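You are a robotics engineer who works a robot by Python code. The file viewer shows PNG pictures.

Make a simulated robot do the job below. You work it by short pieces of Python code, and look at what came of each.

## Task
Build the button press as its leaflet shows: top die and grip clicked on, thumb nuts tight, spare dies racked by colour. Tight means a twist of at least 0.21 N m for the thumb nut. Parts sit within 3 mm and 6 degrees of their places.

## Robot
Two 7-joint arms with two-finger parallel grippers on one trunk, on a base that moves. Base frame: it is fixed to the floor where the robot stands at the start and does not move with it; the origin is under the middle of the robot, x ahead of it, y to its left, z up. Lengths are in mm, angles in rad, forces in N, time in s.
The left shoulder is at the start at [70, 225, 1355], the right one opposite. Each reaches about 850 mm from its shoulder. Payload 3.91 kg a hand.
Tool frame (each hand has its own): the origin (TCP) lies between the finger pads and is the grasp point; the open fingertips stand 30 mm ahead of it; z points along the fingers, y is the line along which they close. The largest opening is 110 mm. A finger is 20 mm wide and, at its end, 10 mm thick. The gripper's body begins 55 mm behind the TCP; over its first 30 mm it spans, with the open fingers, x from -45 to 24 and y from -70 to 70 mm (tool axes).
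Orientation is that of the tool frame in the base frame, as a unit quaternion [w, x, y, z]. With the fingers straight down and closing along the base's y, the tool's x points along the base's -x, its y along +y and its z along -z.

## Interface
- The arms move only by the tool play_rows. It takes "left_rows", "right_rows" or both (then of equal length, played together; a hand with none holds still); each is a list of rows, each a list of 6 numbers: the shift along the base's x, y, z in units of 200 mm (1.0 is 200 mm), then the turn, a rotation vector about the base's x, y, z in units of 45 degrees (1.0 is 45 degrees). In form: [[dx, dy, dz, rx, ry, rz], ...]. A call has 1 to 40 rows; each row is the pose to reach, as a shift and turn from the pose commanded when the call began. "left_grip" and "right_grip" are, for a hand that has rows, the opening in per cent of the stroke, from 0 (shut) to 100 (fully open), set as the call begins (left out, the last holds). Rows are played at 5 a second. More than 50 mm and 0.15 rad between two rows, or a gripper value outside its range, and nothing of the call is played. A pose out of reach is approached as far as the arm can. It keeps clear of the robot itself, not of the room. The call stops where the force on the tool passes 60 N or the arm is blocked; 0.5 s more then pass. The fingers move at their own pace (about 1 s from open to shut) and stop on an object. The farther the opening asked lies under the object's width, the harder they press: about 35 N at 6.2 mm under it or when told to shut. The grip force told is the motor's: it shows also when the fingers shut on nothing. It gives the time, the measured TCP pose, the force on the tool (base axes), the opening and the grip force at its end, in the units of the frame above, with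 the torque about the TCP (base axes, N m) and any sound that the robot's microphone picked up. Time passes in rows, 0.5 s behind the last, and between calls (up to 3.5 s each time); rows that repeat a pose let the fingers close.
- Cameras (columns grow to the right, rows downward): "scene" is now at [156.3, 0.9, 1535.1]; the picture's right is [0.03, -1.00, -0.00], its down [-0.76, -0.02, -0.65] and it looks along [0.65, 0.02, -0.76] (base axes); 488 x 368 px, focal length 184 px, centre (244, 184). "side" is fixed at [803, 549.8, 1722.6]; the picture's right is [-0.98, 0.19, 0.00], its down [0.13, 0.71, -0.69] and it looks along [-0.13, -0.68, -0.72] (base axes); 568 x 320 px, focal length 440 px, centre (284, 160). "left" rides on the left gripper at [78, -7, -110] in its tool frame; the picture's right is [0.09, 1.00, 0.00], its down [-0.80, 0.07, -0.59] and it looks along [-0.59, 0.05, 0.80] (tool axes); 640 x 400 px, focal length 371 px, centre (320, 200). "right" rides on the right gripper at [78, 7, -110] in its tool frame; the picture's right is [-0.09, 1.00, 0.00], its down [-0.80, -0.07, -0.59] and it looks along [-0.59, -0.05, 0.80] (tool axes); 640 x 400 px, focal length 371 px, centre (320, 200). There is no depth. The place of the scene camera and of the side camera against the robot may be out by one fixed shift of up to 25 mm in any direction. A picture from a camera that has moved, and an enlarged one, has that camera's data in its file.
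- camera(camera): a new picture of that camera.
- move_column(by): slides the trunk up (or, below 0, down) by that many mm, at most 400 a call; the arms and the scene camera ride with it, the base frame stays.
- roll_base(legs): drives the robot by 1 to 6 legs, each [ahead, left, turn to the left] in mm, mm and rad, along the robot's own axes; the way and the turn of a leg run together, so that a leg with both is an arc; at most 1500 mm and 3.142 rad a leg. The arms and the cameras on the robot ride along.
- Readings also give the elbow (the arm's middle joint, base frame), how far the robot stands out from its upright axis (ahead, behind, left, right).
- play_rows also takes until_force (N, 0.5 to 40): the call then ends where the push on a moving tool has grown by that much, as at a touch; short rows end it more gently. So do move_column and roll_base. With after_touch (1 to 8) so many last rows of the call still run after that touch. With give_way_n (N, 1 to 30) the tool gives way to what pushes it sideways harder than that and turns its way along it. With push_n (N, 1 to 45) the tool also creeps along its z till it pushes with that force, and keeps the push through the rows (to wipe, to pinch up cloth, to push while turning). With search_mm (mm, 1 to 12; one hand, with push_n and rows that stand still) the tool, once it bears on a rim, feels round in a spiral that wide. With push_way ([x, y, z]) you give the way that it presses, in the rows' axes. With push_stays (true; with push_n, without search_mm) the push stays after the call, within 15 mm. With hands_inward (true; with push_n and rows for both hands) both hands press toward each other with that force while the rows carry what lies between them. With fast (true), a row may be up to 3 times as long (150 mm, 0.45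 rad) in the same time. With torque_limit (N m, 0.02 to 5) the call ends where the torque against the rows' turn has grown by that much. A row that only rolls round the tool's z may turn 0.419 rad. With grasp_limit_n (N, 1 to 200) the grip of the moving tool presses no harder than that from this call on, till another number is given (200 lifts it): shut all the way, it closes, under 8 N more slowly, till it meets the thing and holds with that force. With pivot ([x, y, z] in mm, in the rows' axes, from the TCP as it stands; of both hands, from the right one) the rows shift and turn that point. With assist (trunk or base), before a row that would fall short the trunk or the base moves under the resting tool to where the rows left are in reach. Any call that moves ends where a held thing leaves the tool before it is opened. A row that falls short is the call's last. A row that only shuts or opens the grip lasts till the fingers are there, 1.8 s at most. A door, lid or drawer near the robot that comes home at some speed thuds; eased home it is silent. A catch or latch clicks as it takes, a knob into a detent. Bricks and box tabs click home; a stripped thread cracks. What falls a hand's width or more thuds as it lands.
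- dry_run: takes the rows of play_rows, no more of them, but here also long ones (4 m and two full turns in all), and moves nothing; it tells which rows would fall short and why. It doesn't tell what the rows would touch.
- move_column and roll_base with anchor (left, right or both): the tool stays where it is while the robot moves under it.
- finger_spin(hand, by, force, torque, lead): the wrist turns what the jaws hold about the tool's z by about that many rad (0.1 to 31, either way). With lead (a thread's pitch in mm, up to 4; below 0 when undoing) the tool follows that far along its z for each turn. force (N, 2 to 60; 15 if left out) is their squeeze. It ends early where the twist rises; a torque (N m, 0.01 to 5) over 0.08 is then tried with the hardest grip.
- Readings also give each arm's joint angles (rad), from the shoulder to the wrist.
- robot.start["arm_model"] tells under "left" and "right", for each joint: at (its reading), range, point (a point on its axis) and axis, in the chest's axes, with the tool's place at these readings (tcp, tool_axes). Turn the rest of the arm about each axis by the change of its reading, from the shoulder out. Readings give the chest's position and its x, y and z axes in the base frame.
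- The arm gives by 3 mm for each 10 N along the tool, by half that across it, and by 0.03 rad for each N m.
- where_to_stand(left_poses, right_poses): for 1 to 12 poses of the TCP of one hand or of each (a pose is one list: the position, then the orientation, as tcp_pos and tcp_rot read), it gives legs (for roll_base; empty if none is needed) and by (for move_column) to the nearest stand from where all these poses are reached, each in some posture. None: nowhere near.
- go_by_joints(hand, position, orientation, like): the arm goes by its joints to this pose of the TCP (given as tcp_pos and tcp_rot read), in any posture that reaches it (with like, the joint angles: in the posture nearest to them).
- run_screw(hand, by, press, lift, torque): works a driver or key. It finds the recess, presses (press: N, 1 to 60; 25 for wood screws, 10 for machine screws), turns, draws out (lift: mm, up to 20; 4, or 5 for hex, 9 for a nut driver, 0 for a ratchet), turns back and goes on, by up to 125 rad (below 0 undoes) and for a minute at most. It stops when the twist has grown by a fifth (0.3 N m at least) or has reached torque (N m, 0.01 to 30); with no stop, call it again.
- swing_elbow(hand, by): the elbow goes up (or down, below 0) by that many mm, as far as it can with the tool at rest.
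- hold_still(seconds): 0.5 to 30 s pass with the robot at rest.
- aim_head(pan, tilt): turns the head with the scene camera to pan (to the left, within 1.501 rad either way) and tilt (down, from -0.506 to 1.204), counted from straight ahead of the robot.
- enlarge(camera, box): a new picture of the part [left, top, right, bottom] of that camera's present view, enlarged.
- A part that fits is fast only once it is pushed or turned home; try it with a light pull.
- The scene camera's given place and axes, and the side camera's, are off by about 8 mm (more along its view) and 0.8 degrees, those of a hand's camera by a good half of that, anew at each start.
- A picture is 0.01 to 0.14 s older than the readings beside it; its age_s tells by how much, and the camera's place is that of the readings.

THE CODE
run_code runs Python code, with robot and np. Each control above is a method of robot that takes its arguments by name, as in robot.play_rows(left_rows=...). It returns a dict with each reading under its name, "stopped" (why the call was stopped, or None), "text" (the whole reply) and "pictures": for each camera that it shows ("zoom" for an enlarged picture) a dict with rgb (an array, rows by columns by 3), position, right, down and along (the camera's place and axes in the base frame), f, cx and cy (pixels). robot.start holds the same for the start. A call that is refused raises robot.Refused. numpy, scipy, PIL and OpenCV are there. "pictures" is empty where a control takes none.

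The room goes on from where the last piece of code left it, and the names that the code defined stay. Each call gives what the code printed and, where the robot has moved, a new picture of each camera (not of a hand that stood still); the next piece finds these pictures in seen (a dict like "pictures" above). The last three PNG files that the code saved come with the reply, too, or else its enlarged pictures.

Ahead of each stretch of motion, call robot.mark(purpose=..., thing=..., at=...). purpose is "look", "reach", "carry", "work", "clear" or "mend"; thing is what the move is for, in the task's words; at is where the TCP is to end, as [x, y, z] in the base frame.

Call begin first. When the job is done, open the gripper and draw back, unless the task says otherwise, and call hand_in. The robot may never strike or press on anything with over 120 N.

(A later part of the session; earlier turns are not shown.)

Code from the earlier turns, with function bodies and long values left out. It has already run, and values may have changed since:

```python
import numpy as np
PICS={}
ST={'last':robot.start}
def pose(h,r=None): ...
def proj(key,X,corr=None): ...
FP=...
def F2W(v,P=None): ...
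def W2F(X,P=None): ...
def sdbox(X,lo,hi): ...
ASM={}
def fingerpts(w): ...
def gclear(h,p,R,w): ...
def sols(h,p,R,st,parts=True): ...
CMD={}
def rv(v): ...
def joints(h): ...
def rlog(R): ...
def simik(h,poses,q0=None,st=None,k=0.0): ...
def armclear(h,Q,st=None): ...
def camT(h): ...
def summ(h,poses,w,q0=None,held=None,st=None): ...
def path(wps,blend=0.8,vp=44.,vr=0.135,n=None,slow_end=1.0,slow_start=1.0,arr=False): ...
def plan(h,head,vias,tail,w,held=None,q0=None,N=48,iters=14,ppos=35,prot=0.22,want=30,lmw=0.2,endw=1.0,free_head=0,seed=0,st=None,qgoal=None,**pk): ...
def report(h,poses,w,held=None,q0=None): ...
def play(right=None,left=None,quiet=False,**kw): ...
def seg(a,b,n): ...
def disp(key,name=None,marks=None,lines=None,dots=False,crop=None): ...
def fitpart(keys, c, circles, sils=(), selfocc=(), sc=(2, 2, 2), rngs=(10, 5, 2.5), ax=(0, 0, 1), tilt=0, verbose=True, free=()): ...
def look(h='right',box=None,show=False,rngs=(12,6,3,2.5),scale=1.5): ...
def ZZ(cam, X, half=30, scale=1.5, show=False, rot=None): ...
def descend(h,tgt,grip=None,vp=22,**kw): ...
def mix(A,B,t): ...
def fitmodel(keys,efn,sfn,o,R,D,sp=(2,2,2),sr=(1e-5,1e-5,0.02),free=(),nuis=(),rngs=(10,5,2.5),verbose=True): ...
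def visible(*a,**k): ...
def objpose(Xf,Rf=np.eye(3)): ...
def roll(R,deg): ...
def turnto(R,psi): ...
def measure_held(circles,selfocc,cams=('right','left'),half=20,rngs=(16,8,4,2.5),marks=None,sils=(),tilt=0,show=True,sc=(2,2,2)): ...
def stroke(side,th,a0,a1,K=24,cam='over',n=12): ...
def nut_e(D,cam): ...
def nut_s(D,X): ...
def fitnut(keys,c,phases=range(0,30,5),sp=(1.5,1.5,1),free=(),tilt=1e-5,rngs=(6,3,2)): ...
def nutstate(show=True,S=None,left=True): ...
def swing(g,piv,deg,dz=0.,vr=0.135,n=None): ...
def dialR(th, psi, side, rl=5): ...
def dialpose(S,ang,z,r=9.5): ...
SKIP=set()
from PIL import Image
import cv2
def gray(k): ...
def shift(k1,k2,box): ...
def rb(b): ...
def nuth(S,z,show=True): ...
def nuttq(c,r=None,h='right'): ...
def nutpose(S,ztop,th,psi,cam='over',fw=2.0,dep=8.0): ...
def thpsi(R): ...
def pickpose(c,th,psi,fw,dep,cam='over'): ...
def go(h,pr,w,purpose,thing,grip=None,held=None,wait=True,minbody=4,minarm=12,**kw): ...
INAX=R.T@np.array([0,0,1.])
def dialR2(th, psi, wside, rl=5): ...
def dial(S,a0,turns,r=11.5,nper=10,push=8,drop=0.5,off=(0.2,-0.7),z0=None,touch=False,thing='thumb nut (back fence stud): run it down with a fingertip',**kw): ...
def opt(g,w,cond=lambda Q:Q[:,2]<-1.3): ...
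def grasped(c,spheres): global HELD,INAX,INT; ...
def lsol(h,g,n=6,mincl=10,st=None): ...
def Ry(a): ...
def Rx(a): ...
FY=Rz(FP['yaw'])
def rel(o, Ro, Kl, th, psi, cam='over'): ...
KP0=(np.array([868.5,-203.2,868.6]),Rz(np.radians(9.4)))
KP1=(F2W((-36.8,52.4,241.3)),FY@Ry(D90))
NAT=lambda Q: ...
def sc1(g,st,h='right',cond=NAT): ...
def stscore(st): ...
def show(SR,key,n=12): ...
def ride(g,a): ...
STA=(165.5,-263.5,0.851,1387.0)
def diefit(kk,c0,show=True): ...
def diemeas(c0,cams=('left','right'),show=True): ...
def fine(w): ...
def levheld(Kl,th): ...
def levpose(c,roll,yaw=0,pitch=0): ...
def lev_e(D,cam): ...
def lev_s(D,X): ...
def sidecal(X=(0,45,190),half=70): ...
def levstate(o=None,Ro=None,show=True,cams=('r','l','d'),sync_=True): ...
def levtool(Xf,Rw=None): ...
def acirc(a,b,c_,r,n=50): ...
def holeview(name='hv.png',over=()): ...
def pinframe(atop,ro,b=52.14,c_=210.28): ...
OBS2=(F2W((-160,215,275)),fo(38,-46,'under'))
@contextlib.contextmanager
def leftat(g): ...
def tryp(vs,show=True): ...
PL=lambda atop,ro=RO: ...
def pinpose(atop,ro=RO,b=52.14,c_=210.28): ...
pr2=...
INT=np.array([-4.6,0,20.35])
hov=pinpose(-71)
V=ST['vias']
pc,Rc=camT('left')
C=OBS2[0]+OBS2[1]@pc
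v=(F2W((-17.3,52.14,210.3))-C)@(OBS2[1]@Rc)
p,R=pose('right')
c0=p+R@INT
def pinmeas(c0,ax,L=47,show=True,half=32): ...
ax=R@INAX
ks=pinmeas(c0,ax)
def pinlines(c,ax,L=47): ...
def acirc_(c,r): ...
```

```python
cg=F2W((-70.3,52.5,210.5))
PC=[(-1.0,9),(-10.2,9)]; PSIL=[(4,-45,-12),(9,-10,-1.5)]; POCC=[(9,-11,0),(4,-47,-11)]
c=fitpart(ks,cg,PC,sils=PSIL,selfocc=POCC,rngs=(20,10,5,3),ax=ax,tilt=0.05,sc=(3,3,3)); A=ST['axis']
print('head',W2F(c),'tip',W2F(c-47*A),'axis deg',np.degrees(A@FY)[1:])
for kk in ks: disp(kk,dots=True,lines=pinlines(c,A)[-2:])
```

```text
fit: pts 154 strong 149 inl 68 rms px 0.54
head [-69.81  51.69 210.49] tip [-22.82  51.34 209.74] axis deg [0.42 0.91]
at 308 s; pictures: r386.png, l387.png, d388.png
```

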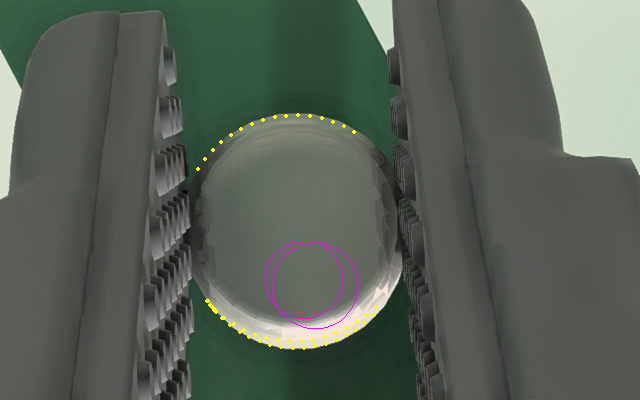

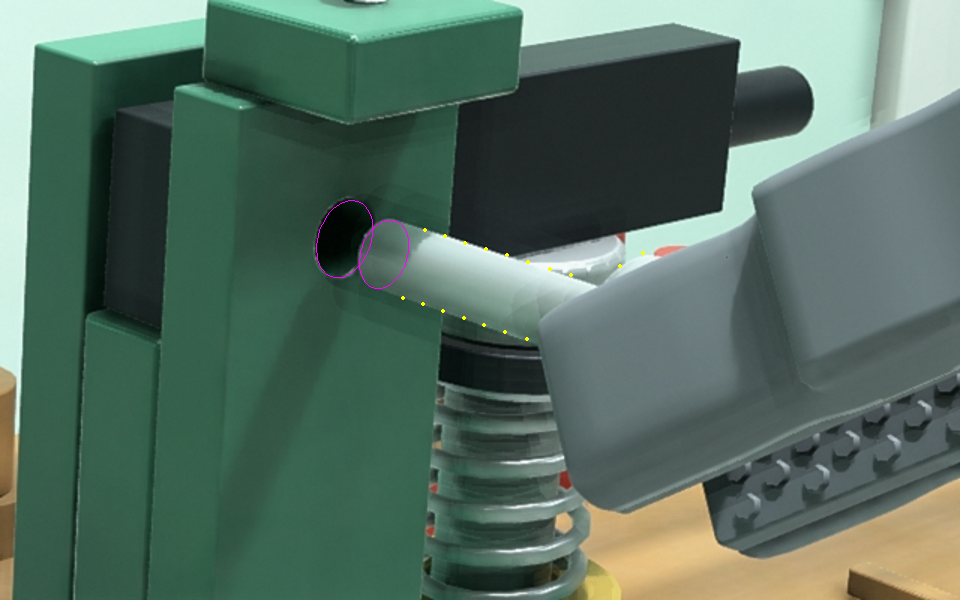

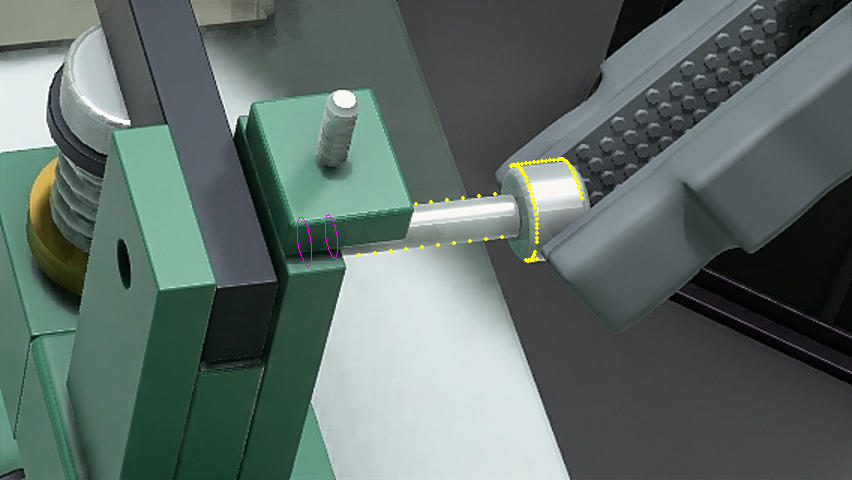

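```python
p,R=CMD['right']; pm,Rm=pose('right')
dR=rv(np.cross(A,-FY[:,0])); piv=c+(p-pm)*0   # head centre in the world
def inspose(da,db=0.45,dc=-0.2): return (p+(dR-np.eye(3))@(pm-c)+FY@np.array([da,db,dc]),dR@R)
das=[1.5,3.5,6,9,13,17,21,25,29,33,37,40,42,44]
ps=[inspose(d) for d in das]
print(summ('right',ps,18)); report('right',ps[:-2],18)
robot.mark(purpose='carry',thing='pin',at=ps[-2][0].tolist())
r=play(right=ps,until_force=5)
print('went',(pose('right')[0]-pm)@FY)
```

```text
{'n': 14, 'err': 0.0, 'arm': 44, 'at': 13, 'lm': 0.15, 'j': 6, 'lat': 0, 'dq': 0.01, 'qend': array([ 0.92,  0.21, -1.32,  1.53, -0.2 , -1.79,  2.36]), 'el': array([ 570., -208., 1212.])}
body[leaf,frame,parts,room] [ 65.  57. 351. 227.] fing [ 99.   3. 332. 207.]
right 14 rows, dt 3.1 pos [ 553.7  155.2 1101.7] err [-1.92  0.81  0.19] [0.35 0.38 0.13]  F [-3.2  0.1 -1.2] M [-0.02, 0.07, 0.02] w 16.2 gf 35.0 
  q [ 0.92  0.21 -1.33  1.55 -0.19 -1.8   2.36] elbow [571.8, -208.5, 1213.8] armclear [44.]
went [40.56 -1.5   0.4 ]
at 311 s; pictures: scene, right, side
```

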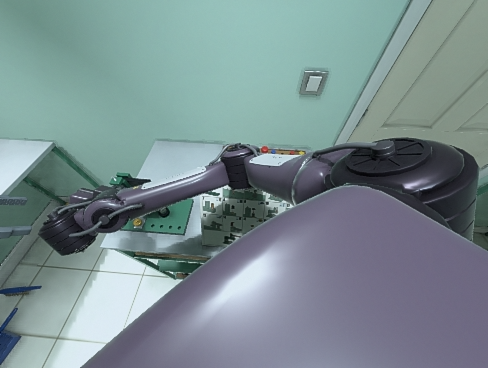

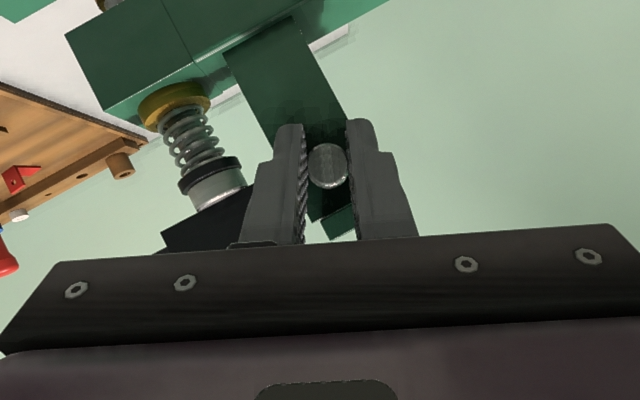

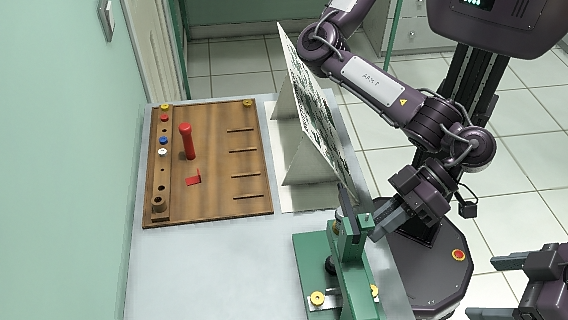

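```python
kl=look('left',box=[150,0,500,250]); sidecal()
k2=ZZ('left',F2W((-20,52,210)),25,1.5); k3=ZZ('side',F2W((0,52,210)),30,1.5)
c1=F2W((-28.3,52.14,210.28))
for kk in (k2,k3): disp(kk,lines=pinlines(c1,-FY[:,0]))
```

```text
fit: pts 246 strong 241 inl 236 rms px 0.35
   ('left', 104) [-0.48 -0.05  0.36] [-0.06 -0.03 -0.02]
sync left [-0.68 -0.05 -0.05] [-0.02 -0.03 -0.04]
  fit: pts 172 strong 169 inl 166 rms px 0.5
   ('side', 0) [ 0.3  -0.21 -0.24] [ 0.03 -0.03 -0.03]
at 311 s; pictures: l391.png, d392.png
```

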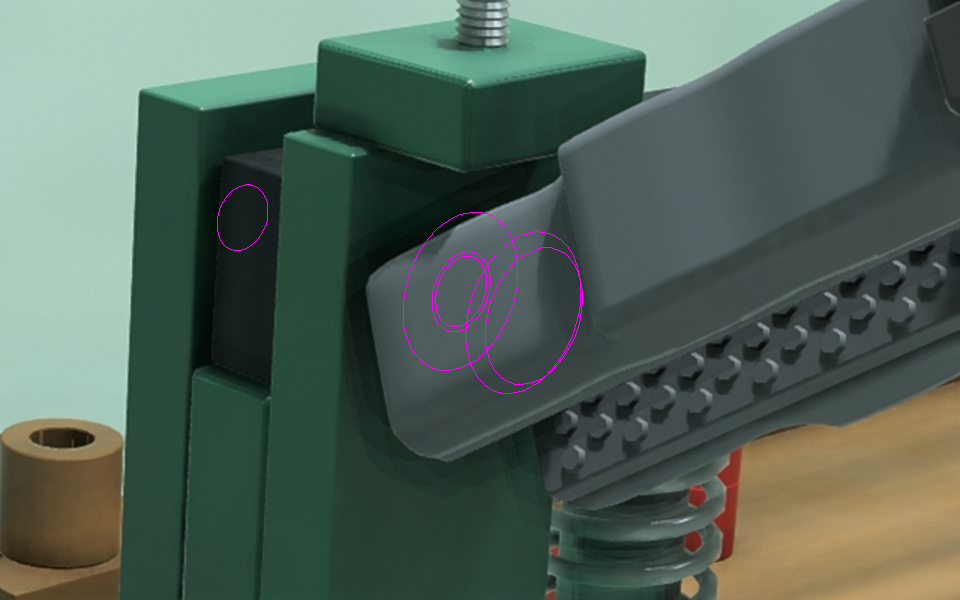

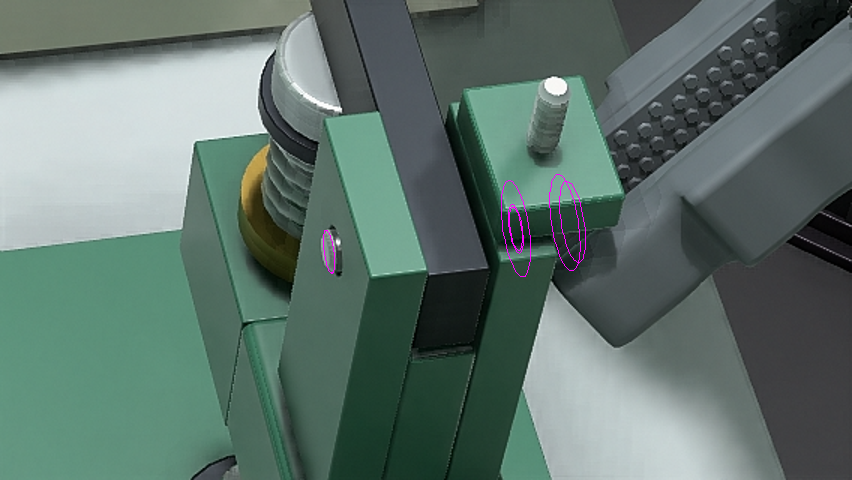

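```python
ASM['pinhead']=[(-28.5,43.1,201.2),(-17.3,61.2,219.3)]
print(KP0, KP1[0], FP)
SKIP.add('pinhead')
pm,Rm=pose('right'); off=c-(p+R@INT); 
for w in (18,22,24,26): print(w,gclear('right',*pinpose(-28.3),w)[1].round(1))
SKIP.clear()
def kgrasp(o,Ro,th,cam='over',d=5.0,zc=19.):
    # upper tip corner of the fingers at local (3.5+d, zc)
    t=np.radians(th); K=np.array([3.5+d-20*np.cos(t),0,zc-20*np.sin(t)]); return rel(o,Ro,K,th,0,cam)
SKIP.update(['keeper','keeper2'])
for th in (20,30,35,40,45,50,55):
    for cam in ('over','under'):
        out=[]
        for g_,w in ((kgrasp(*KP0,th,cam),36),(kgrasp(KP1[0]+[0,0,5],KP1[1],th,cam),24)):
            b,f=gclear('right',*g_,w); Q,cl,lm,pw=sols('right',*g_,STA)
            if len(Q):
                i=np.argmax(np.minimum(cl,150*lm)); out.append('b%.0f f%.1f c%.0f l%.2f %s'%(b.min(),f.min(),cl[i],lm[i],Q[i].round(1)))
            else: out.append('-')
        print(th,cam,' | '.join(out))
SKIP.clear()
```

```text
(array([ 868.5, -203.2,  868.6]), array([[ 0.99, -0.16,  0.  ],
       [ 0.16,  0.99,  0.  ],
       [ 0.  ,  0.  ,  1.  ]])) [ 565.5   157.94 1124.68] {'x0': np.float64(600.8683112805084), 'y0': np.float64(104.55792946665595), 'z0': np.float64(883.3785488107812), 'yaw': np.float64(-0.02714828278528632), 'hw': np.float64(74.79402164898146), 'bR': np.float64(-94.95648195748798), 'bL': np.float64(189.81963163714607), 'ht': np.float64(140.94689102684748), 'hb': np.float64(101.57867863052792), 'aw': np.float64(21.863010340531535), 'ra': np.float64(-54.02522058514683), 'rb0': np.float64(28.03543773893846), 'rdb': np.float64(34.04232918522862), 'sa': np.float64(54.062554354355896), 'sb': np.float64(74.90640801592372), 'sh': np.float64(25.095150713661766), 'fw': np.float64(17.287126196505366), 'fb0': np.float64(34.37213441123613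), 'fb1': np.float64(70.09550903268538), 'fh': np.float64(228.03715498842337), 'ta': np.float64(-18.35772750753175), 'tb': np.float64(52.39064446461192), 'th': np.float64(254.77292911517904), 'bt': np.float64(20.005502002243574), 'r0': np.float64(8.390607194839653), 'rr': np.float64(6.479675994960367), 'rh': np.float64(12.243727989370706), 'ca0': np.float64(-29.925469902747803), 'ca1': np.float64(-6.8032510884190325), 'cb0': np.float64(38.599878170494215), 'cb1': np.float64(65.93118007005671), 'ch': np.float64(237.79966461253807), 'pb': np.float64(52.14321714935908), 'pc': np.float64(210.28093933015896), 'pr': np.float64(4.563407381526058), 'sr': np.float64(2.7215910387166025), 'nb0': np.float64(23.758284586655137), 'nb1': np.float64(22.299999999996977), 'slot': 6.6}
18 [118.6   0.1 330.7 206.6]
22 [117.2   0.1 329.  205.8]
24 [116.4   0.1 328.1 205.4]
26 [115.7   0.1 327.2 205. ]
20 over b16 f12.2 c70 l0.43 [ 1.4  1.1 -2.1  1.4 -0.7 -0.2 -0.6] | -
20 under b16 f12.2 c68 l0.45 [ 1.4  1.1 -2.1  1.4 -0.7 -0.2  2.6] | -
30 over b25 f9.0 c61 l0.54 [ 1.3  1.1 -2.   1.5 -0.5 -0.5 -0.6] | b60 f0.0 c67 l0.12 [ 1.4  0.  -2.3  0.2  0.   1.9  1. ]
30 under b25 f9.0 c62 l0.48 [ 1.3  1.1 -2.1  1.5 -0.5 -0.5  2.5] | b60 f0.0 c68 l0.11 [ 1.4  0.  -2.3  0.2 -0.   1.9 -2.1]
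35 over b30 f7.5 c55 l0.47 [ 1.3  1.1 -2.1  1.5 -0.4 -0.6 -0.6] | b62 f0.0 c54 l0.24 [ 1.5  0.1 -2.3  0.4  0.4  1.8  1.4]
35 under b30 f7.5 c55 l0.55 [ 1.2  1.2 -2.   1.5 -0.4 -0.6  2.5] | b62 f0.0 c54 l0.25 [ 1.5  0.1 -2.3  0.4  0.4  1.8 -1.8]
40 over b35 f6.1 c41 l0.38 [ 1.3  1.1 -2.2  1.5 -0.3 -0.7 -0.6] | b65 f0.0 c55 l0.22 [ 1.4  0.1 -2.3  0.3  0.7  1.8  1.7]
40 under b35 f6.1 c41 l0.49 [ 1.2  1.1 -2.1  1.5 -0.3 -0.7  2.5] | b65 f0.0 c55 l0.23 [ 1.4  0.1 -2.3  0.3  0.7  1.8 -1.4]
45 over b36 f4.9 c30 l0.27 [ 1.3  1.1 -2.3  1.5 -0.2 -0.8 -0.6] | b68 f0.0 c59 l0.21 [ 1.4  0.1 -2.4  0.3  0.9  1.8  1.9]
45 under b35 f4.9 c30 l0.27 [ 1.3  1.1 -2.3  1.5 -0.2 -0.8  2.5] | b68 f0.0 c59 l0.22 [ 1.4  0.1 -2.3  0.3  0.9  1.8 -1.2]
50 over b27 f3.7 c19 l0.20 [ 1.3  1.  -2.4  1.5 -0.1 -0.9 -0.6] | b70 f0.0 c64 l0.16 [ 1.4  0.  -2.4  0.2  1.1  1.8  2.1]
50 under b20 f3.7 c19 l0.18 [ 1.3  1.  -2.4  1.5 -0.1 -0.9  2.5] | b70 f0.0 c64 l0.17 [ 1.4  0.  -2.4  0.2  1.1  1.8 -1.1]
55 over b18 f2.6 c12 l0.12 [ 1.3  1.  -2.4  1.5  0.  -1.  -0.6] | b69 f0.0 c122 l0.13 [ 1.8  0.  -2.4  0.7 -0.9  1.4  0.3]
55 under b4 f2.6 c12 l0.11 [ 1.3  1.  -2.5  1.5  0.  -0.9  2.5] | b69 f0.0 c123 l0.14 [ 1.8 -0.  -2.4  0.7 -0.9  1.4 -2.9]
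at 311 s; pictures: none, as the robot has not moved
```

```python
capd=lambda X:sdbox(W2F(X),(FP['ca0'],FP['cb0'],FP['fh']),(FP['ca1'],FP['cb1'],FP['ch']))
gp=pinpose(-28.3)
for w in (16,20,24,28,32,36,40): print(w,capd(fingerpts(w)@gp[1].T+gp[0]).min().round(1),end='; ')
print()
TK=39; KG=kgrasp(*KP0,TK); KH=(KG[0]+[0,0,18]-KG[1][:,2]*12,KG[1])
g=CMD['right']; b1=(g[0]-FY[:,0]*32+[0,0,8],g[1])
SKIP.update(['pinhead'])
vs=[(np.array([520,160,1190.]),mix(g[1],KG[1],0.15)),(np.array([650,90,1230.]),mix(g[1],KG[1],0.45)),(np.array([820,-70,1120.]),mix(g[1],KG[1],0.85))]
pr3=plan('right',[g,b1],vs,[(KH[0]+[0,0,25],KH[1]),KH],36,iters=22,ppos=25,prot=0.25,lmw=0.13,slow_end=1.5,slow_start=2.0)
SKIP.clear(); report('right',pr3,36)
Q,e=simik('right',pr3); ac=armclear('right',Q)[0]
for (p_,R_),q,a_ in list(zip(pr3,Q,ac))[::2]: print(p_.round(),thpsi(R_),q.round(2),[round(float(x.min()),1) for x in gclear('right',p_,R_,36)],round(a_))
```

```text
16 1.7; 20 1.2; 24 1.8; 28 1.3; 32 1.4; 36 1.5; 40 1.1; 
cost 99.1 {'n': 28, 'err': 0.0, 'arm': -44, 'at': 27, 'lm': 0.14, 'j': 6, 'lat': 19, 'dq': 0.18, 'qend': array([ 0.15, -0.25,  0.67,  1.62,  0.37, -0.85,  2.69]), 'el': array([ 372., -273., 1100.])}
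body[leaf,frame,parts,room] [40. 63. 41. 80.] fing [78.  5. 11. 34.]
[ 546.  155. 1104.] (56, 18) [ 0.92  0.19 -1.33  1.54 -0.19 -1.81  2.35] [63.1, 5.2] 47
[ 529.  163. 1131.] (53, 21) [ 0.89  0.16 -1.23  1.58 -0.17 -1.83  2.32] [76.3, 15.4] 52
[ 539.  181. 1185.] (46, 30) [ 0.83  0.11 -0.97  1.63 -0.13 -1.78  2.22] [75.1, 25.8] 58
[ 561.  177. 1225.] (42, 41) [ 0.74  0.07 -0.72  1.71 -0.08 -1.76  2.16] [112.1, 50.1] 65
[ 596.  137. 1240.] (40, 49) [ 0.6   0.07 -0.51  1.86 -0.01 -1.76  2.13] [134.2, 61.7] 65
[ 632.   95. 1251.] (40, 56) [ 0.49  0.01 -0.29  1.98  0.06 -1.77  2.08] [144.4, 94.8] 79
[ 668.   45. 1250.] (40, 57) [ 0.42 -0.01 -0.13  2.07  0.13 -1.79  2.1 ] [97.5, 118.5] 85
[ 702.  -10. 1234.] (38, 51) [ 0.35  0.05 -0.02  2.13  0.21 -1.82  2.19] [74.1, 95.2] 78
[ 736.  -66. 1218.] (36, 46) [ 0.29  0.09  0.1   2.15  0.28 -1.84  2.27] [64.5, 92.6] 60
[ 770. -120. 1202.] (33, 41) [ 0.27  0.13  0.24  2.13  0.34 -1.87  2.34] [92.0, 114.8] 39
[ 800. -167. 1169.] (31, 35) [ 0.22  0.14  0.35  2.07  0.42 -1.81  2.42] [107.9, 131.5] 36
[ 818. -185. 1090.] (34, 26) [ 0.1   0.02  0.39  1.99  0.51 -1.49  2.49] [86.2, 110.5] 17
[ 834. -199. 1008.] (37, 17) [ 0.11 -0.17  0.53  1.83  0.5  -1.13  2.56] [43.4, 55.1] -22
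[ 843. -207.  945.] (39, 11) [ 0.15 -0.25  0.65  1.66  0.41 -0.88  2.67] [44.9, 21.0] -40
at 311 s; pictures: none, as the robot has not moved
```

```python
print([(v[0].round(),thpsi(v[1])) for v in V])
SKIP.update(['pinhead'])
vs=[V[2],V[1],(np.array([830,-110,1090.]),V[0][1])]
pr3=plan('right',[g,b1],vs,[(KH[0]+[0,0,25],KH[1]),KH],36,iters=20,ppos=20,prot=0.15,lmw=0.13,slow_end=1.5,slow_start=2.0)
SKIP.clear(); report('right',pr3,36)
Q,e=simik('right',pr3); ac=armclear('right',Q)[0]
for (p_,R_),q,a_ in list(zip(pr3,Q,ac))[::2]: print(p_.round(),thpsi(R_),q.round(2),[round(float(x.min()),1) for x in gclear('right',p_,R_,36)],round(a_))
```

```text
[(array([ 921., -186., 1120.]), (35, 9)), (array([ 719.,   37., 1271.]), (57, 44)), (array([ 533.,  185., 1229.]), (83, 40))]
cost 22.4 {'n': 32, 'err': 0.0, 'arm': 37, 'at': 10, 'lm': 0.16, 'j': 6, 'lat': 1, 'dq': 0.18, 'qend': array([ 1.05,  1.25, -1.78,  1.62, -0.41, -0.73, -0.78]), 'el': array([ 652., -470., 1328.])}
body[leaf,frame,parts,room] [48. 63. 41. 80.] fing [77.  5. 11. 34.]
[ 546.  155. 1104.] (56, 18) [ 0.92  0.19 -1.33  1.54 -0.19 -1.81  2.35] [63.2, 5.2] 47
[ 526.  168. 1123.] (59, 20) [ 0.96  0.14 -1.36  1.53 -0.23 -1.83  2.32] [63.2, 14.8] 57
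[ 531.  197. 1157.] (66, 26) [ 1.08  0.13 -1.42  1.5  -0.33 -1.76  2.22] [53.8, 20.2] 66
[ 536.  228. 1193.] (72, 33) [ 1.22  0.12 -1.48  1.47 -0.43 -1.65  2.13] [55.5, 63.9] 76
[ 555.  232. 1224.] (74, 40) [ 1.32  0.22 -1.51  1.56 -0.54 -1.51  2.02] [75.4, 90.4] 69
[ 603.  173. 1244.] (71, 45) [ 1.3   0.51 -1.38  1.83 -0.74 -1.36  1.87] [101.3, 90.9] 37
[ 653.  106. 1262.] (67, 50) [ 1.31  0.8  -1.26  2.02 -0.93 -1.11  1.73] [100.4, 114.1] 60
[ 704.   43. 1274.] (61, 53) [ 1.37  1.09 -1.23  2.11 -0.95 -0.78  1.46] [62.4, 129.5] 68
[ 747.   -1. 1245.] (55, 55) [ 1.35  1.26 -1.26  2.08 -0.87 -0.58  1.1 ] [75.2, 103.9] 55
[ 787.  -37. 1201.] (49, 54) [ 1.32  1.34 -1.32  1.98 -0.81 -0.46  0.75] [84.3, 126.6] 57
[ 827.  -73. 1157.] (44, 51) [ 1.29  1.37 -1.38  1.86 -0.79 -0.38  0.41] [114.6, 140.0] 53
[ 868. -109. 1113.] (39, 45) [ 1.26  1.36 -1.44  1.71 -0.77 -0.33  0.09] [127.2, 129.0] 53
[ 889. -142. 1070.] (36, 36) [ 1.23  1.34 -1.5   1.61 -0.74 -0.36 -0.19] [103.6, 109.6] 54
[ 875. -167. 1027.] (35, 26) [ 1.18  1.33 -1.58  1.65 -0.68 -0.49 -0.4 ] [89.8, 78.8] 51
[ 856. -191.  985.] (37, 16) [ 1.13  1.32 -1.68  1.68 -0.58 -0.64 -0.61] [58.1, 50.2] 49
[ 843. -207.  945.] (39, 11) [ 1.07  1.27 -1.76  1.65 -0.45 -0.74 -0.77] [44.9, 21.1] 38
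at 311 s; pictures: none, as the robot has not moved
```

```python
V3=ST['vias']; print([(v[0].round(),thpsi(v[1])) for v in V3])
vs=[(np.array([540,200,1220.]),V3[0][1]),V3[1],(np.array([880,-130,1085.]),V3[2][1])]
prb=path([g,b1]+vs+[(KH[0]+[0,0,25],KH[1]),KH],slow_end=1.5,slow_start=2.0)
s=summ('right',prb,34); print(s); report('right',prb[1:],34)
pr3=prb if s['arm']>=30 and s['lm']>0.1 else pr3
r=go('right',pr3,34,'reach','keeper',grip=31)
kl=look('left',box=[150,0,500,250]); k2=ZZ('left',F2W((-20,52,215)),25,1.5); disp(k2,lines=pinlines(c1,-FY[:,0])[:3])
```

```text
[(array([ 540.,  254., 1222.]), (76, 39)), (array([ 712.,   30., 1283.]), (60, 54)), (array([ 898., -136., 1080.]), (36, 39))]
{'n': 32, 'err': 0.0, 'arm': 30, 'at': 9, 'lm': 0.16, 'j': 6, 'lat': 1, 'dq': 0.17, 'qend': array([ 0.95,  1.25, -1.66,  1.62, -0.41, -0.74, -0.82]), 'el': array([ 649., -476., 1322.])}
body[leaf,frame,parts,room] [47. 82. 41. 80.] fing [94. 10. 11. 34.]
body[leaf,frame,parts,room] [47. 54. 41. 80.] fing [94. -1. 11. 34.]
right 33 rows, dt 8.0 pos [ 843.3 -203.9  930.8] err [ 0.16  3.5  -1.15] [-0.05  0.35 -0.41]  F [ 0.7  1.  -0.3] M [0.01, -0.04, -0.04] w 34.4 gf 0.0 
  q [ 0.98  1.25 -1.7   1.63 -0.41 -0.75 -0.8 ] elbow [652.8, -474.7, 1325.9] armclear [35.]
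  posture off plan by 0.04
  fit: pts 249 strong 244 inl 241 rms px 0.37
   ('left', 105) [-0.24 -0.28  0.94] [-0.06  0.01  0.01]
sync left [ 2.23 -1.35  0.55] [0.07 0.13 0.04]
at 319 s; pictures: scene, right, side, l394.png
```

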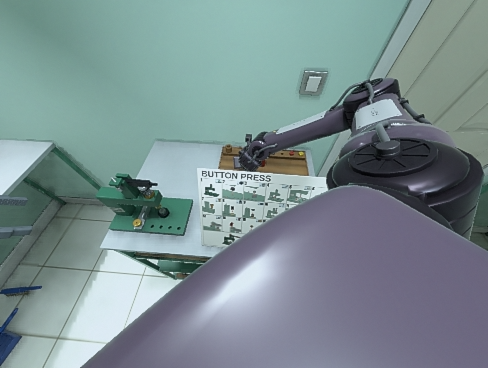

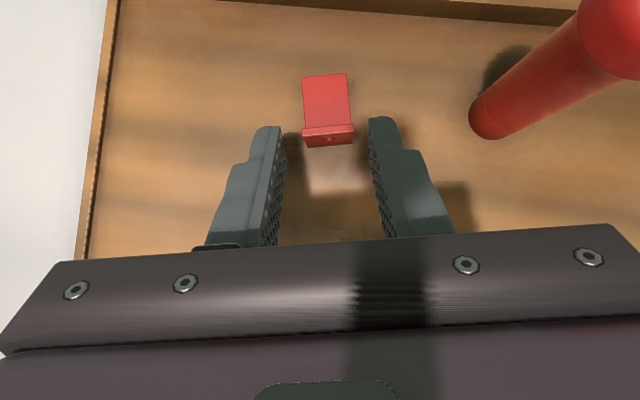

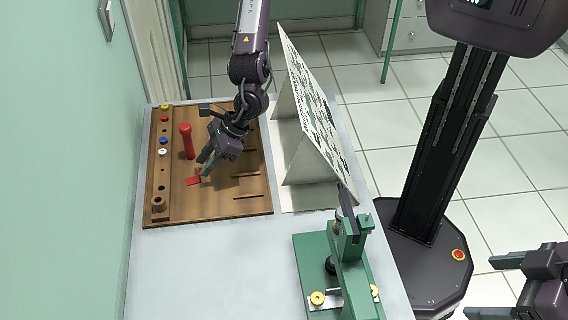

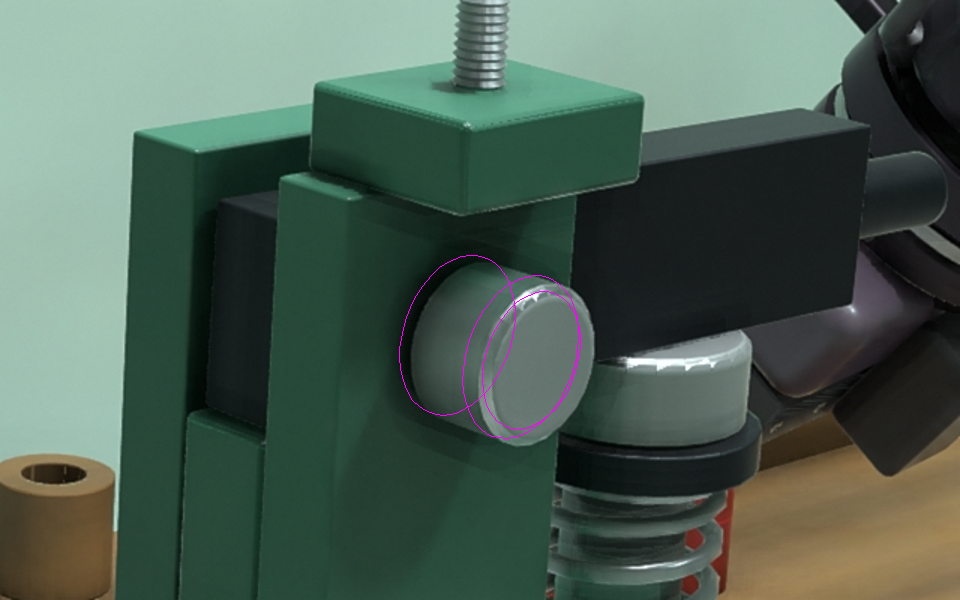

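```python
cP=fitpart([k2],F2W((-29,52.14,210)),[(0,7.6),(-1.4,9)],sils=[(9,-10,-2)],selfocc=[(9,-11,-1.4),(7.6,-2,0)],rngs=(12,6,3),ax=-FY[:,0],sc=(2,0.1,0.4)); print(W2F(cP))
kk1=ZZ('right',KP0[0]+KP0[1]@[12,0,12],26,1.5); sidecal(); kk2=ZZ('side',KP0[0]+KP0[1]@[12,0,12],30,1.5)
def klines(o,Ro,W=12,L=36.5,H=29.3,t=3.5,hz=18.4,hr=3.4):
    prof=np.array([(0,0),(L,0),(L,t),(t,t),(t,H),(0,H),(0,0)]); out=[]
    for s in (-W,W): out.append(np.c_[prof[:,0],np.full(7,s),prof[:,1]])
    for x_,z_ in prof[:-1]: out.append(np.array([(x_,-W,z_),(x_,W,z_)]))
    a=np.linspace(0,2*np.pi,40); out.append(np.c_[a*0,hr*np.cos(a),hz+hr*np.sin(a)])
    return [o+l@Ro.T for l in out]
for kk in (kk1,kk2): disp(kk,lines=klines(*KP0))
```

```text
  fit: pts 120 strong 114 inl 87 rms px 0.43
[-30.43  52.1  210.  ]
  fit: pts 173 strong 171 inl 166 rms px 0.46
   ('side', 0) [ 0.2  -0.07 -0.13] [ 0.04 -0.02 -0.02]
at 319 s; pictures: r395.png, d397.png
```

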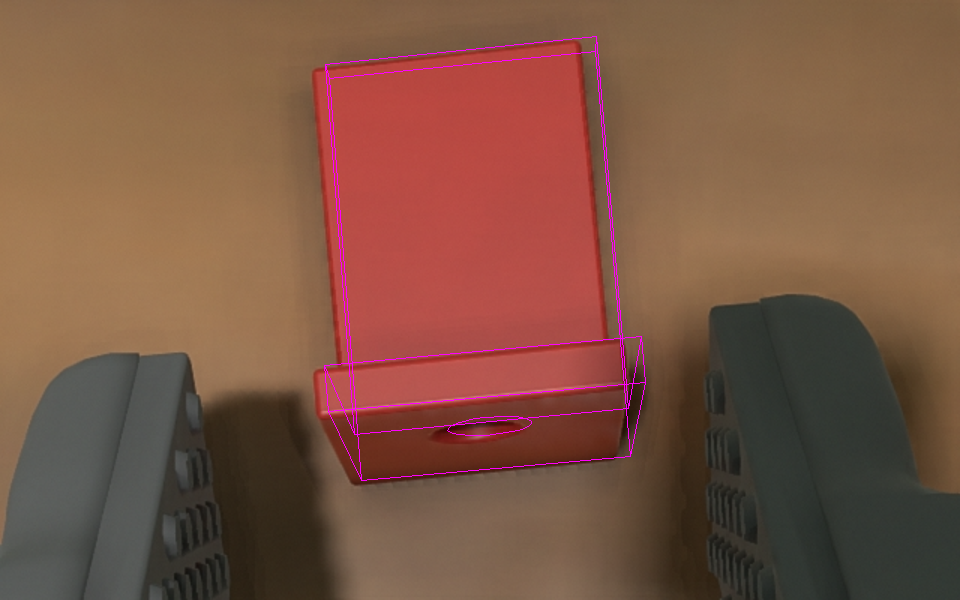

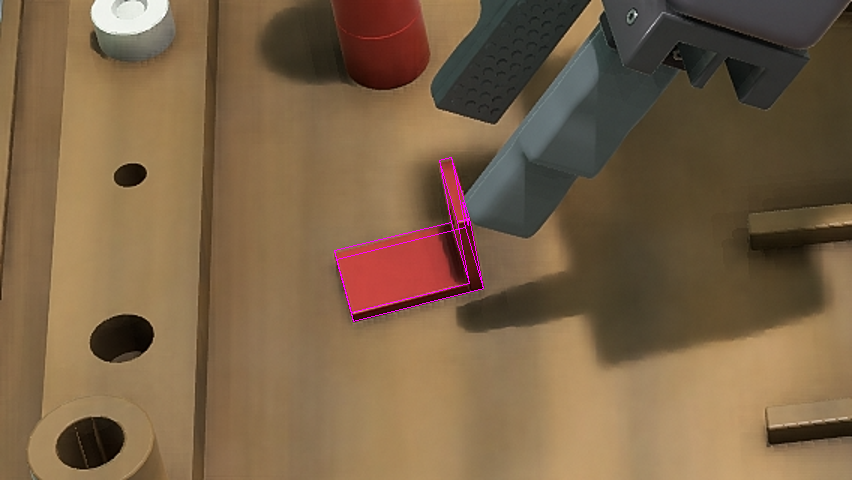

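```python
def avg(cam,X,half,n=3,scale=1.5):
    ims=[]
    for i in range(n):
        kk=ZZ(cam,X,half,scale); ims.append(PICS[kk]['rgb'].astype(float))
    PICS[kk]['rgb']=np.mean(ims,0).astype(np.uint8); return kk
def crop(kk,X,hw,S,name,lines=(),rot=False,gain=1.0):
    u=proj(kk,X); x0,y0=int(u[0])-hw,int(u[1])-hw; im=PICS[kk]['rgb']; im=np.pad(im,((hw,hw),(hw,hw),(0,0)))[y0+hw:y0+3*hw,x0+hw:x0+3*hw]
    cr=cv2.resize(np.clip(im*gain,0,255).astype(np.uint8),None,fx=S,fy=S,interpolation=cv2.INTER_CUBIC)
    for L in lines:
        for q in (proj(kk,L)-[x0,y0])*S: cv2.circle(cr,(int(q[0]),int(q[1])),1,(255,0,255),-1)
    if rot: cr=cr[::-1,::-1]
    if name: Image.fromarray(cr).save(name)
    return cr
ka=avg('left',F2W((-23,52,210)),20); kb=avg('side',F2W((0,52,210)),20)
ln=[acirc_(F2W((-17.3,52.14,209.9)),9),acirc_(F2W((-28.3,52.14,209.9)),9)]
crop(ka,F2W((-23,52,210)),90,5,'pa.png',ln,True,1.4)
A_=crop(kb,F2W((18,52,210)),35,12,None,[acirc_(F2W((17.3,52.14,210.28)),4.56)]); B_=crop(ks[2].replace('388','392'),F2W((18,52,210)),35,12,None,[acirc_(F2W((17.3,52.14,210.28)),4.56)])
Image.fromarray(np.concatenate([B_,A_],1)).save('pb.png')
```

```text
at 319 s; pictures: pa.png, pb.png
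```

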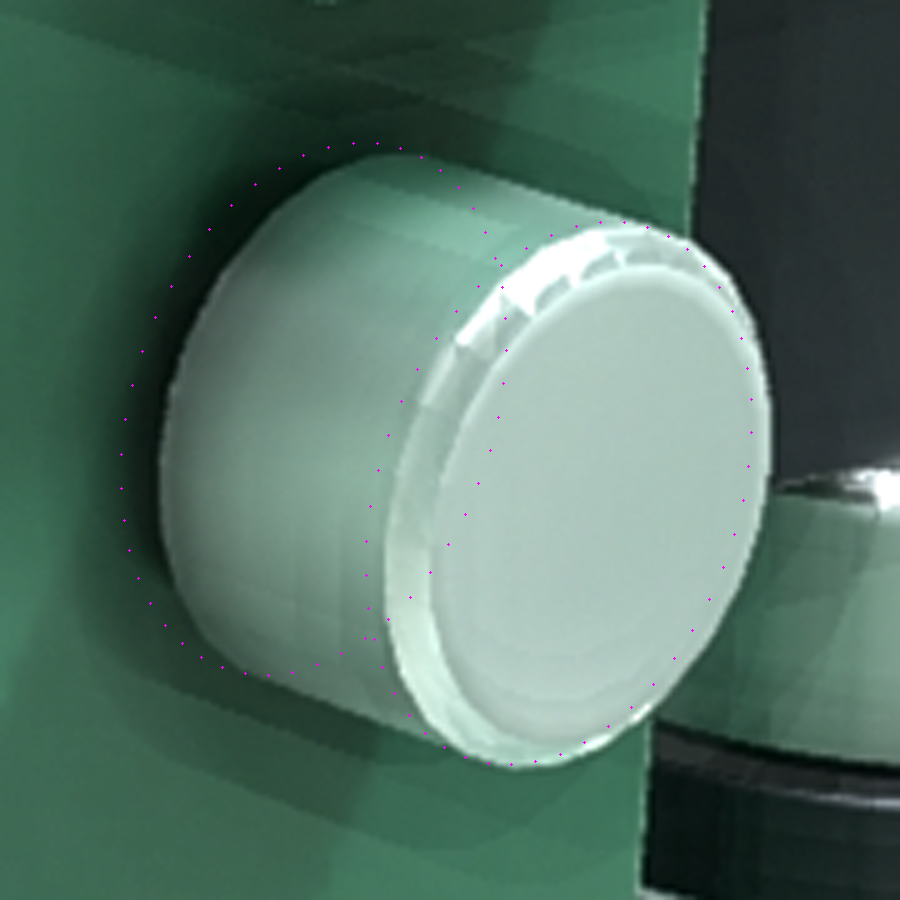

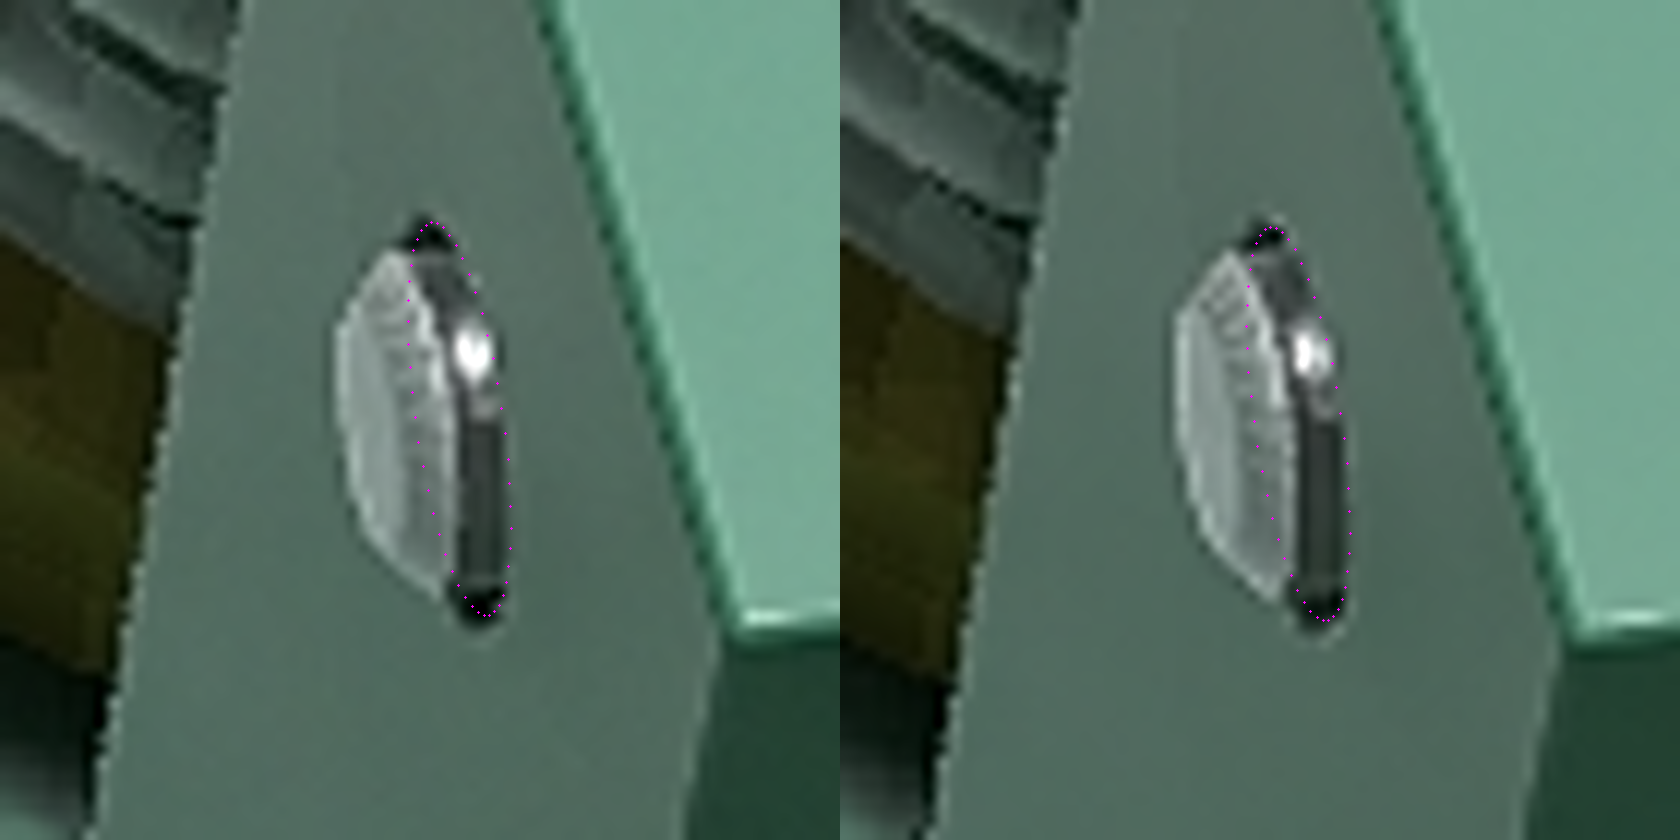

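```python
ASM['pinhead']=[(-30.5,43.1,201),(-17.3,61.2,219.2)]
KD=dict(W=12.,L=36.5,H=29.3,t=3.5,hz=17.5,hr=3.7)
def kedges(D,C):
    W,L,H,t=D['W'],D['L'],D['H'],D['t']; prof=[(0,0),(L,0),(L,t),(t,t),(t,H),(0,H),(0,0)]; E=[]
    for s in (-W,W):
        for (x0,z0),(x1,z1) in zip(prof[:-1],prof[1:]): E.append(seg(np.array([x0,s,z0],float),np.array([x1,s,z1],float),12 if abs(x1-x0)+abs(z1-z0)>8 else 2))
    for x_,z_ in prof[:-1]: E.append(seg(np.array([x_,-W,z_],float),np.array([x_,W,z_],float),10))
    a=np.linspace(0,2*np.pi,28,endpoint=False)
    for xx in (0,t):
        f=lambda a:np.c_[a*0+xx,D['hr']*np.cos(a),D['hz']+D['hr']*np.sin(a)]; E.append((f(a),f(a+0.02)))
    return E
def ksd(D,X):
    W,L,H,t=D['W'],D['L'],D['H'],D['t']
    leg=np.maximum(sdbox(X,(0,-W,0),(t,W,H)),D['hr']-np.hypot(X[...,1],X[...,2]-D['hz']))
    return np.minimum(leg,sdbox(X,(0,-W,0),(L,W,t)))
SKIP.update(['keeper','keeper2'])
print(PICS[kk1]['stop'])
o1,R1=fitmodel([kk1],kedges,ksd,KP0[0]+[0,1.2,0],KP0[1],KD,sp=(2,2,0.01),free=('hz','hr','W','t'),rngs=(16,10,6,4))
print(o1,np.degrees(np.arctan2(R1[1,0],R1[0,0])),KD)
disp(kk1,dots=True)
D2=dict(KD); o2,R2=fitmodel([kk2],kedges,ksd,KP0[0],KP0[1],D2,sp=(2,2,0.01),free=('L','H'),rngs=(8,5,3)); print(o2,np.degrees(np.arctan2(R2[1,0],R2[0,0])),D2)
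SKIP.clear()
```

```text
('right', 105)
  fit: pts 120 strong 118 inl 105 rms px 0.47
[ 868.15 -202.21  868.6 ] 9.876635489289262 {'W': np.float64(11.864078514181754), 'L': 36.5, 'H': 29.3, 't': np.float64(3.546310176549059), 'hz': np.float64(19.764957243439977), 'hr': np.float64(1.840366118757494)}
  fit: pts 152 strong 152 inl 135 rms px 0.47
[ 868.46 -202.72  868.6 ] 9.873944446378532 {'W': np.float64(11.864078514181754), 'L': np.float64(36.3583391212385), 'H': np.float64(29.009314685297056), 't': np.float64(3.546310176549059), 'hz': np.float64(19.764957243439977), 'hr': np.float64(1.840366118757494)}
at 319 s; pictures: r395.png
```

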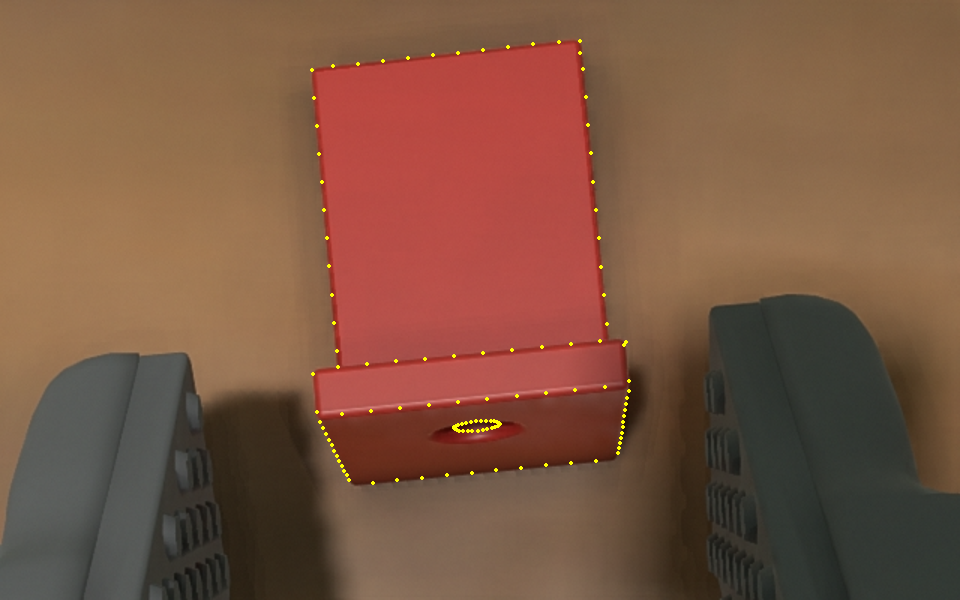

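```python
kh=avg('right',o1+R1@[0,0,18],8,n=4)
a=np.linspace(0,2*np.pi,50)
ims=[crop(kh,o1+R1@[0,0,18],75,6,None,[o1+np.c_[a*0,3.85*np.cos(a),hz+3.85*np.sin(a)]@R1.T],gain=1.6)[300:620] for hz in (16.0,17.0,18.0)]
Image.fromarray(np.concatenate(ims,0)).save('kh.png')
```

```text
at 319 s; pictures: kh.png
```

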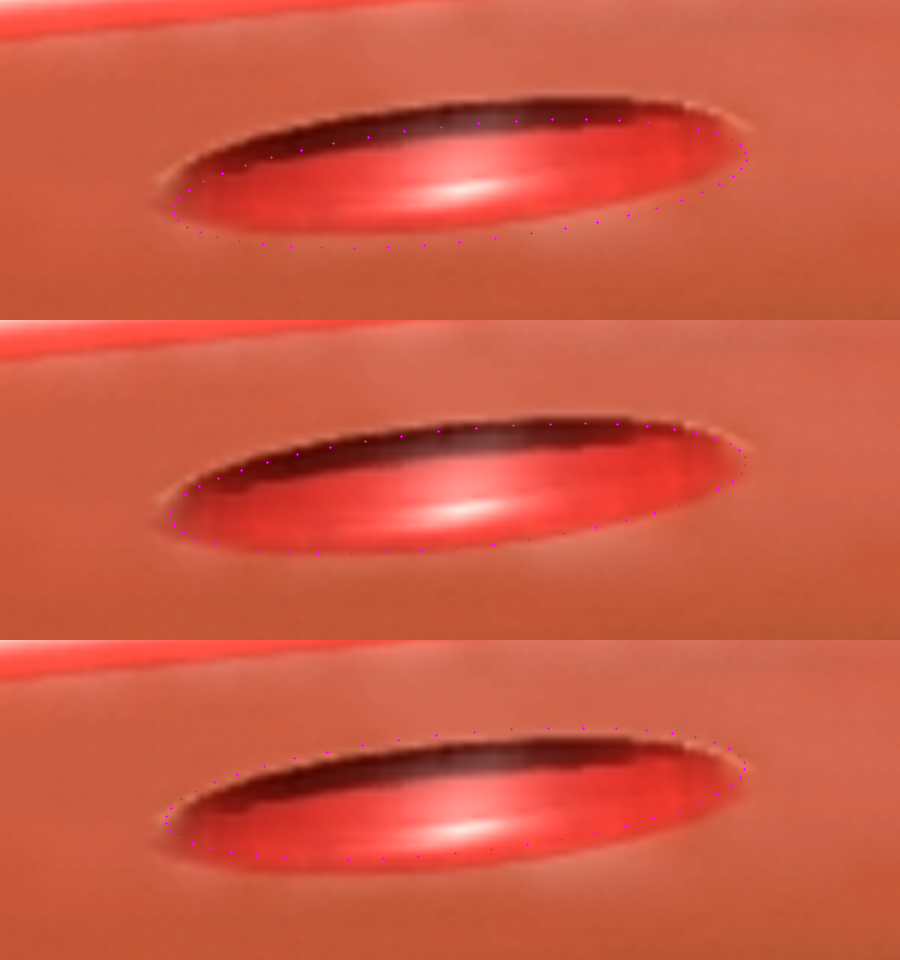

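```python
KD.update(hz=17.1,hr=3.8,L=36.4,H=29.1,W=11.9,t=3.5)
KG=kgrasp(o1,R1,TK,d=4.8,zc=18.5); pm,Rm=pose('right'); p,R=CMD['right']; print(pm-p,np.degrees(rlog(Rm@R.T)))
tgt=(KG[0]-0.75*(pm-p),rv(-0.5*rlog(Rm@R.T))@KG[1])
SKIP.update(['keeper','keeper2']); print(gclear('right',*KG,34)); 
robot.mark(purpose='reach',thing='keeper',at=KG[0].tolist())
r=descend('right',tgt,vp=14)
kk1=ZZ('right',o1+R1@[12,0,12],26,1.5)
o1,R1=fitmodel([kk1],kedges,ksd,o1,R1,KD,sp=(2,2,0.01),rngs=(16,10,6,4)); SKIP.clear()
pm,Rm=pose('right'); print('K2 local',(pm+Rm@[10,0,30]-o1)@R1,'K',(pm+Rm@[-10,0,30]-o1)@R1,'y axis',np.degrees(Rm[:,1]@R1))
disp(kk1,dots=True)
```

```text
[ 0.14  3.15 -1.03] [-0.04  0.29 -0.34]
(array([ 57.31, 207.8 ,  34.22,  52.28]), array([138.59, 234.17,  39.42,   5.91]))
right 4 rows, dt 1.1 pos [ 850.3 -205.1  903.8] err [ 0.33  2.62 -1.1 ] [-0.01  0.1  -0.43]  F [-0.5 -0.8 -0.4] M [0.0, -0.01, -0.01] w 34.4 gf 0.2 
  q [ 0.94  1.19 -1.72  1.54 -0.32 -0.72 -0.84] elbow [654.4, -462.9, 1314.3] armclear [35.]
  fit: pts 120 strong 120 inl 105 rms px 0.56
K2 local [ 8.9  -0.03 18.2 ] K [-6.63  0.03  5.6 ] y axis [ -0.23 -57.3    0.  ]
at 320 s; pictures: scene, right, side, r408.png
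```

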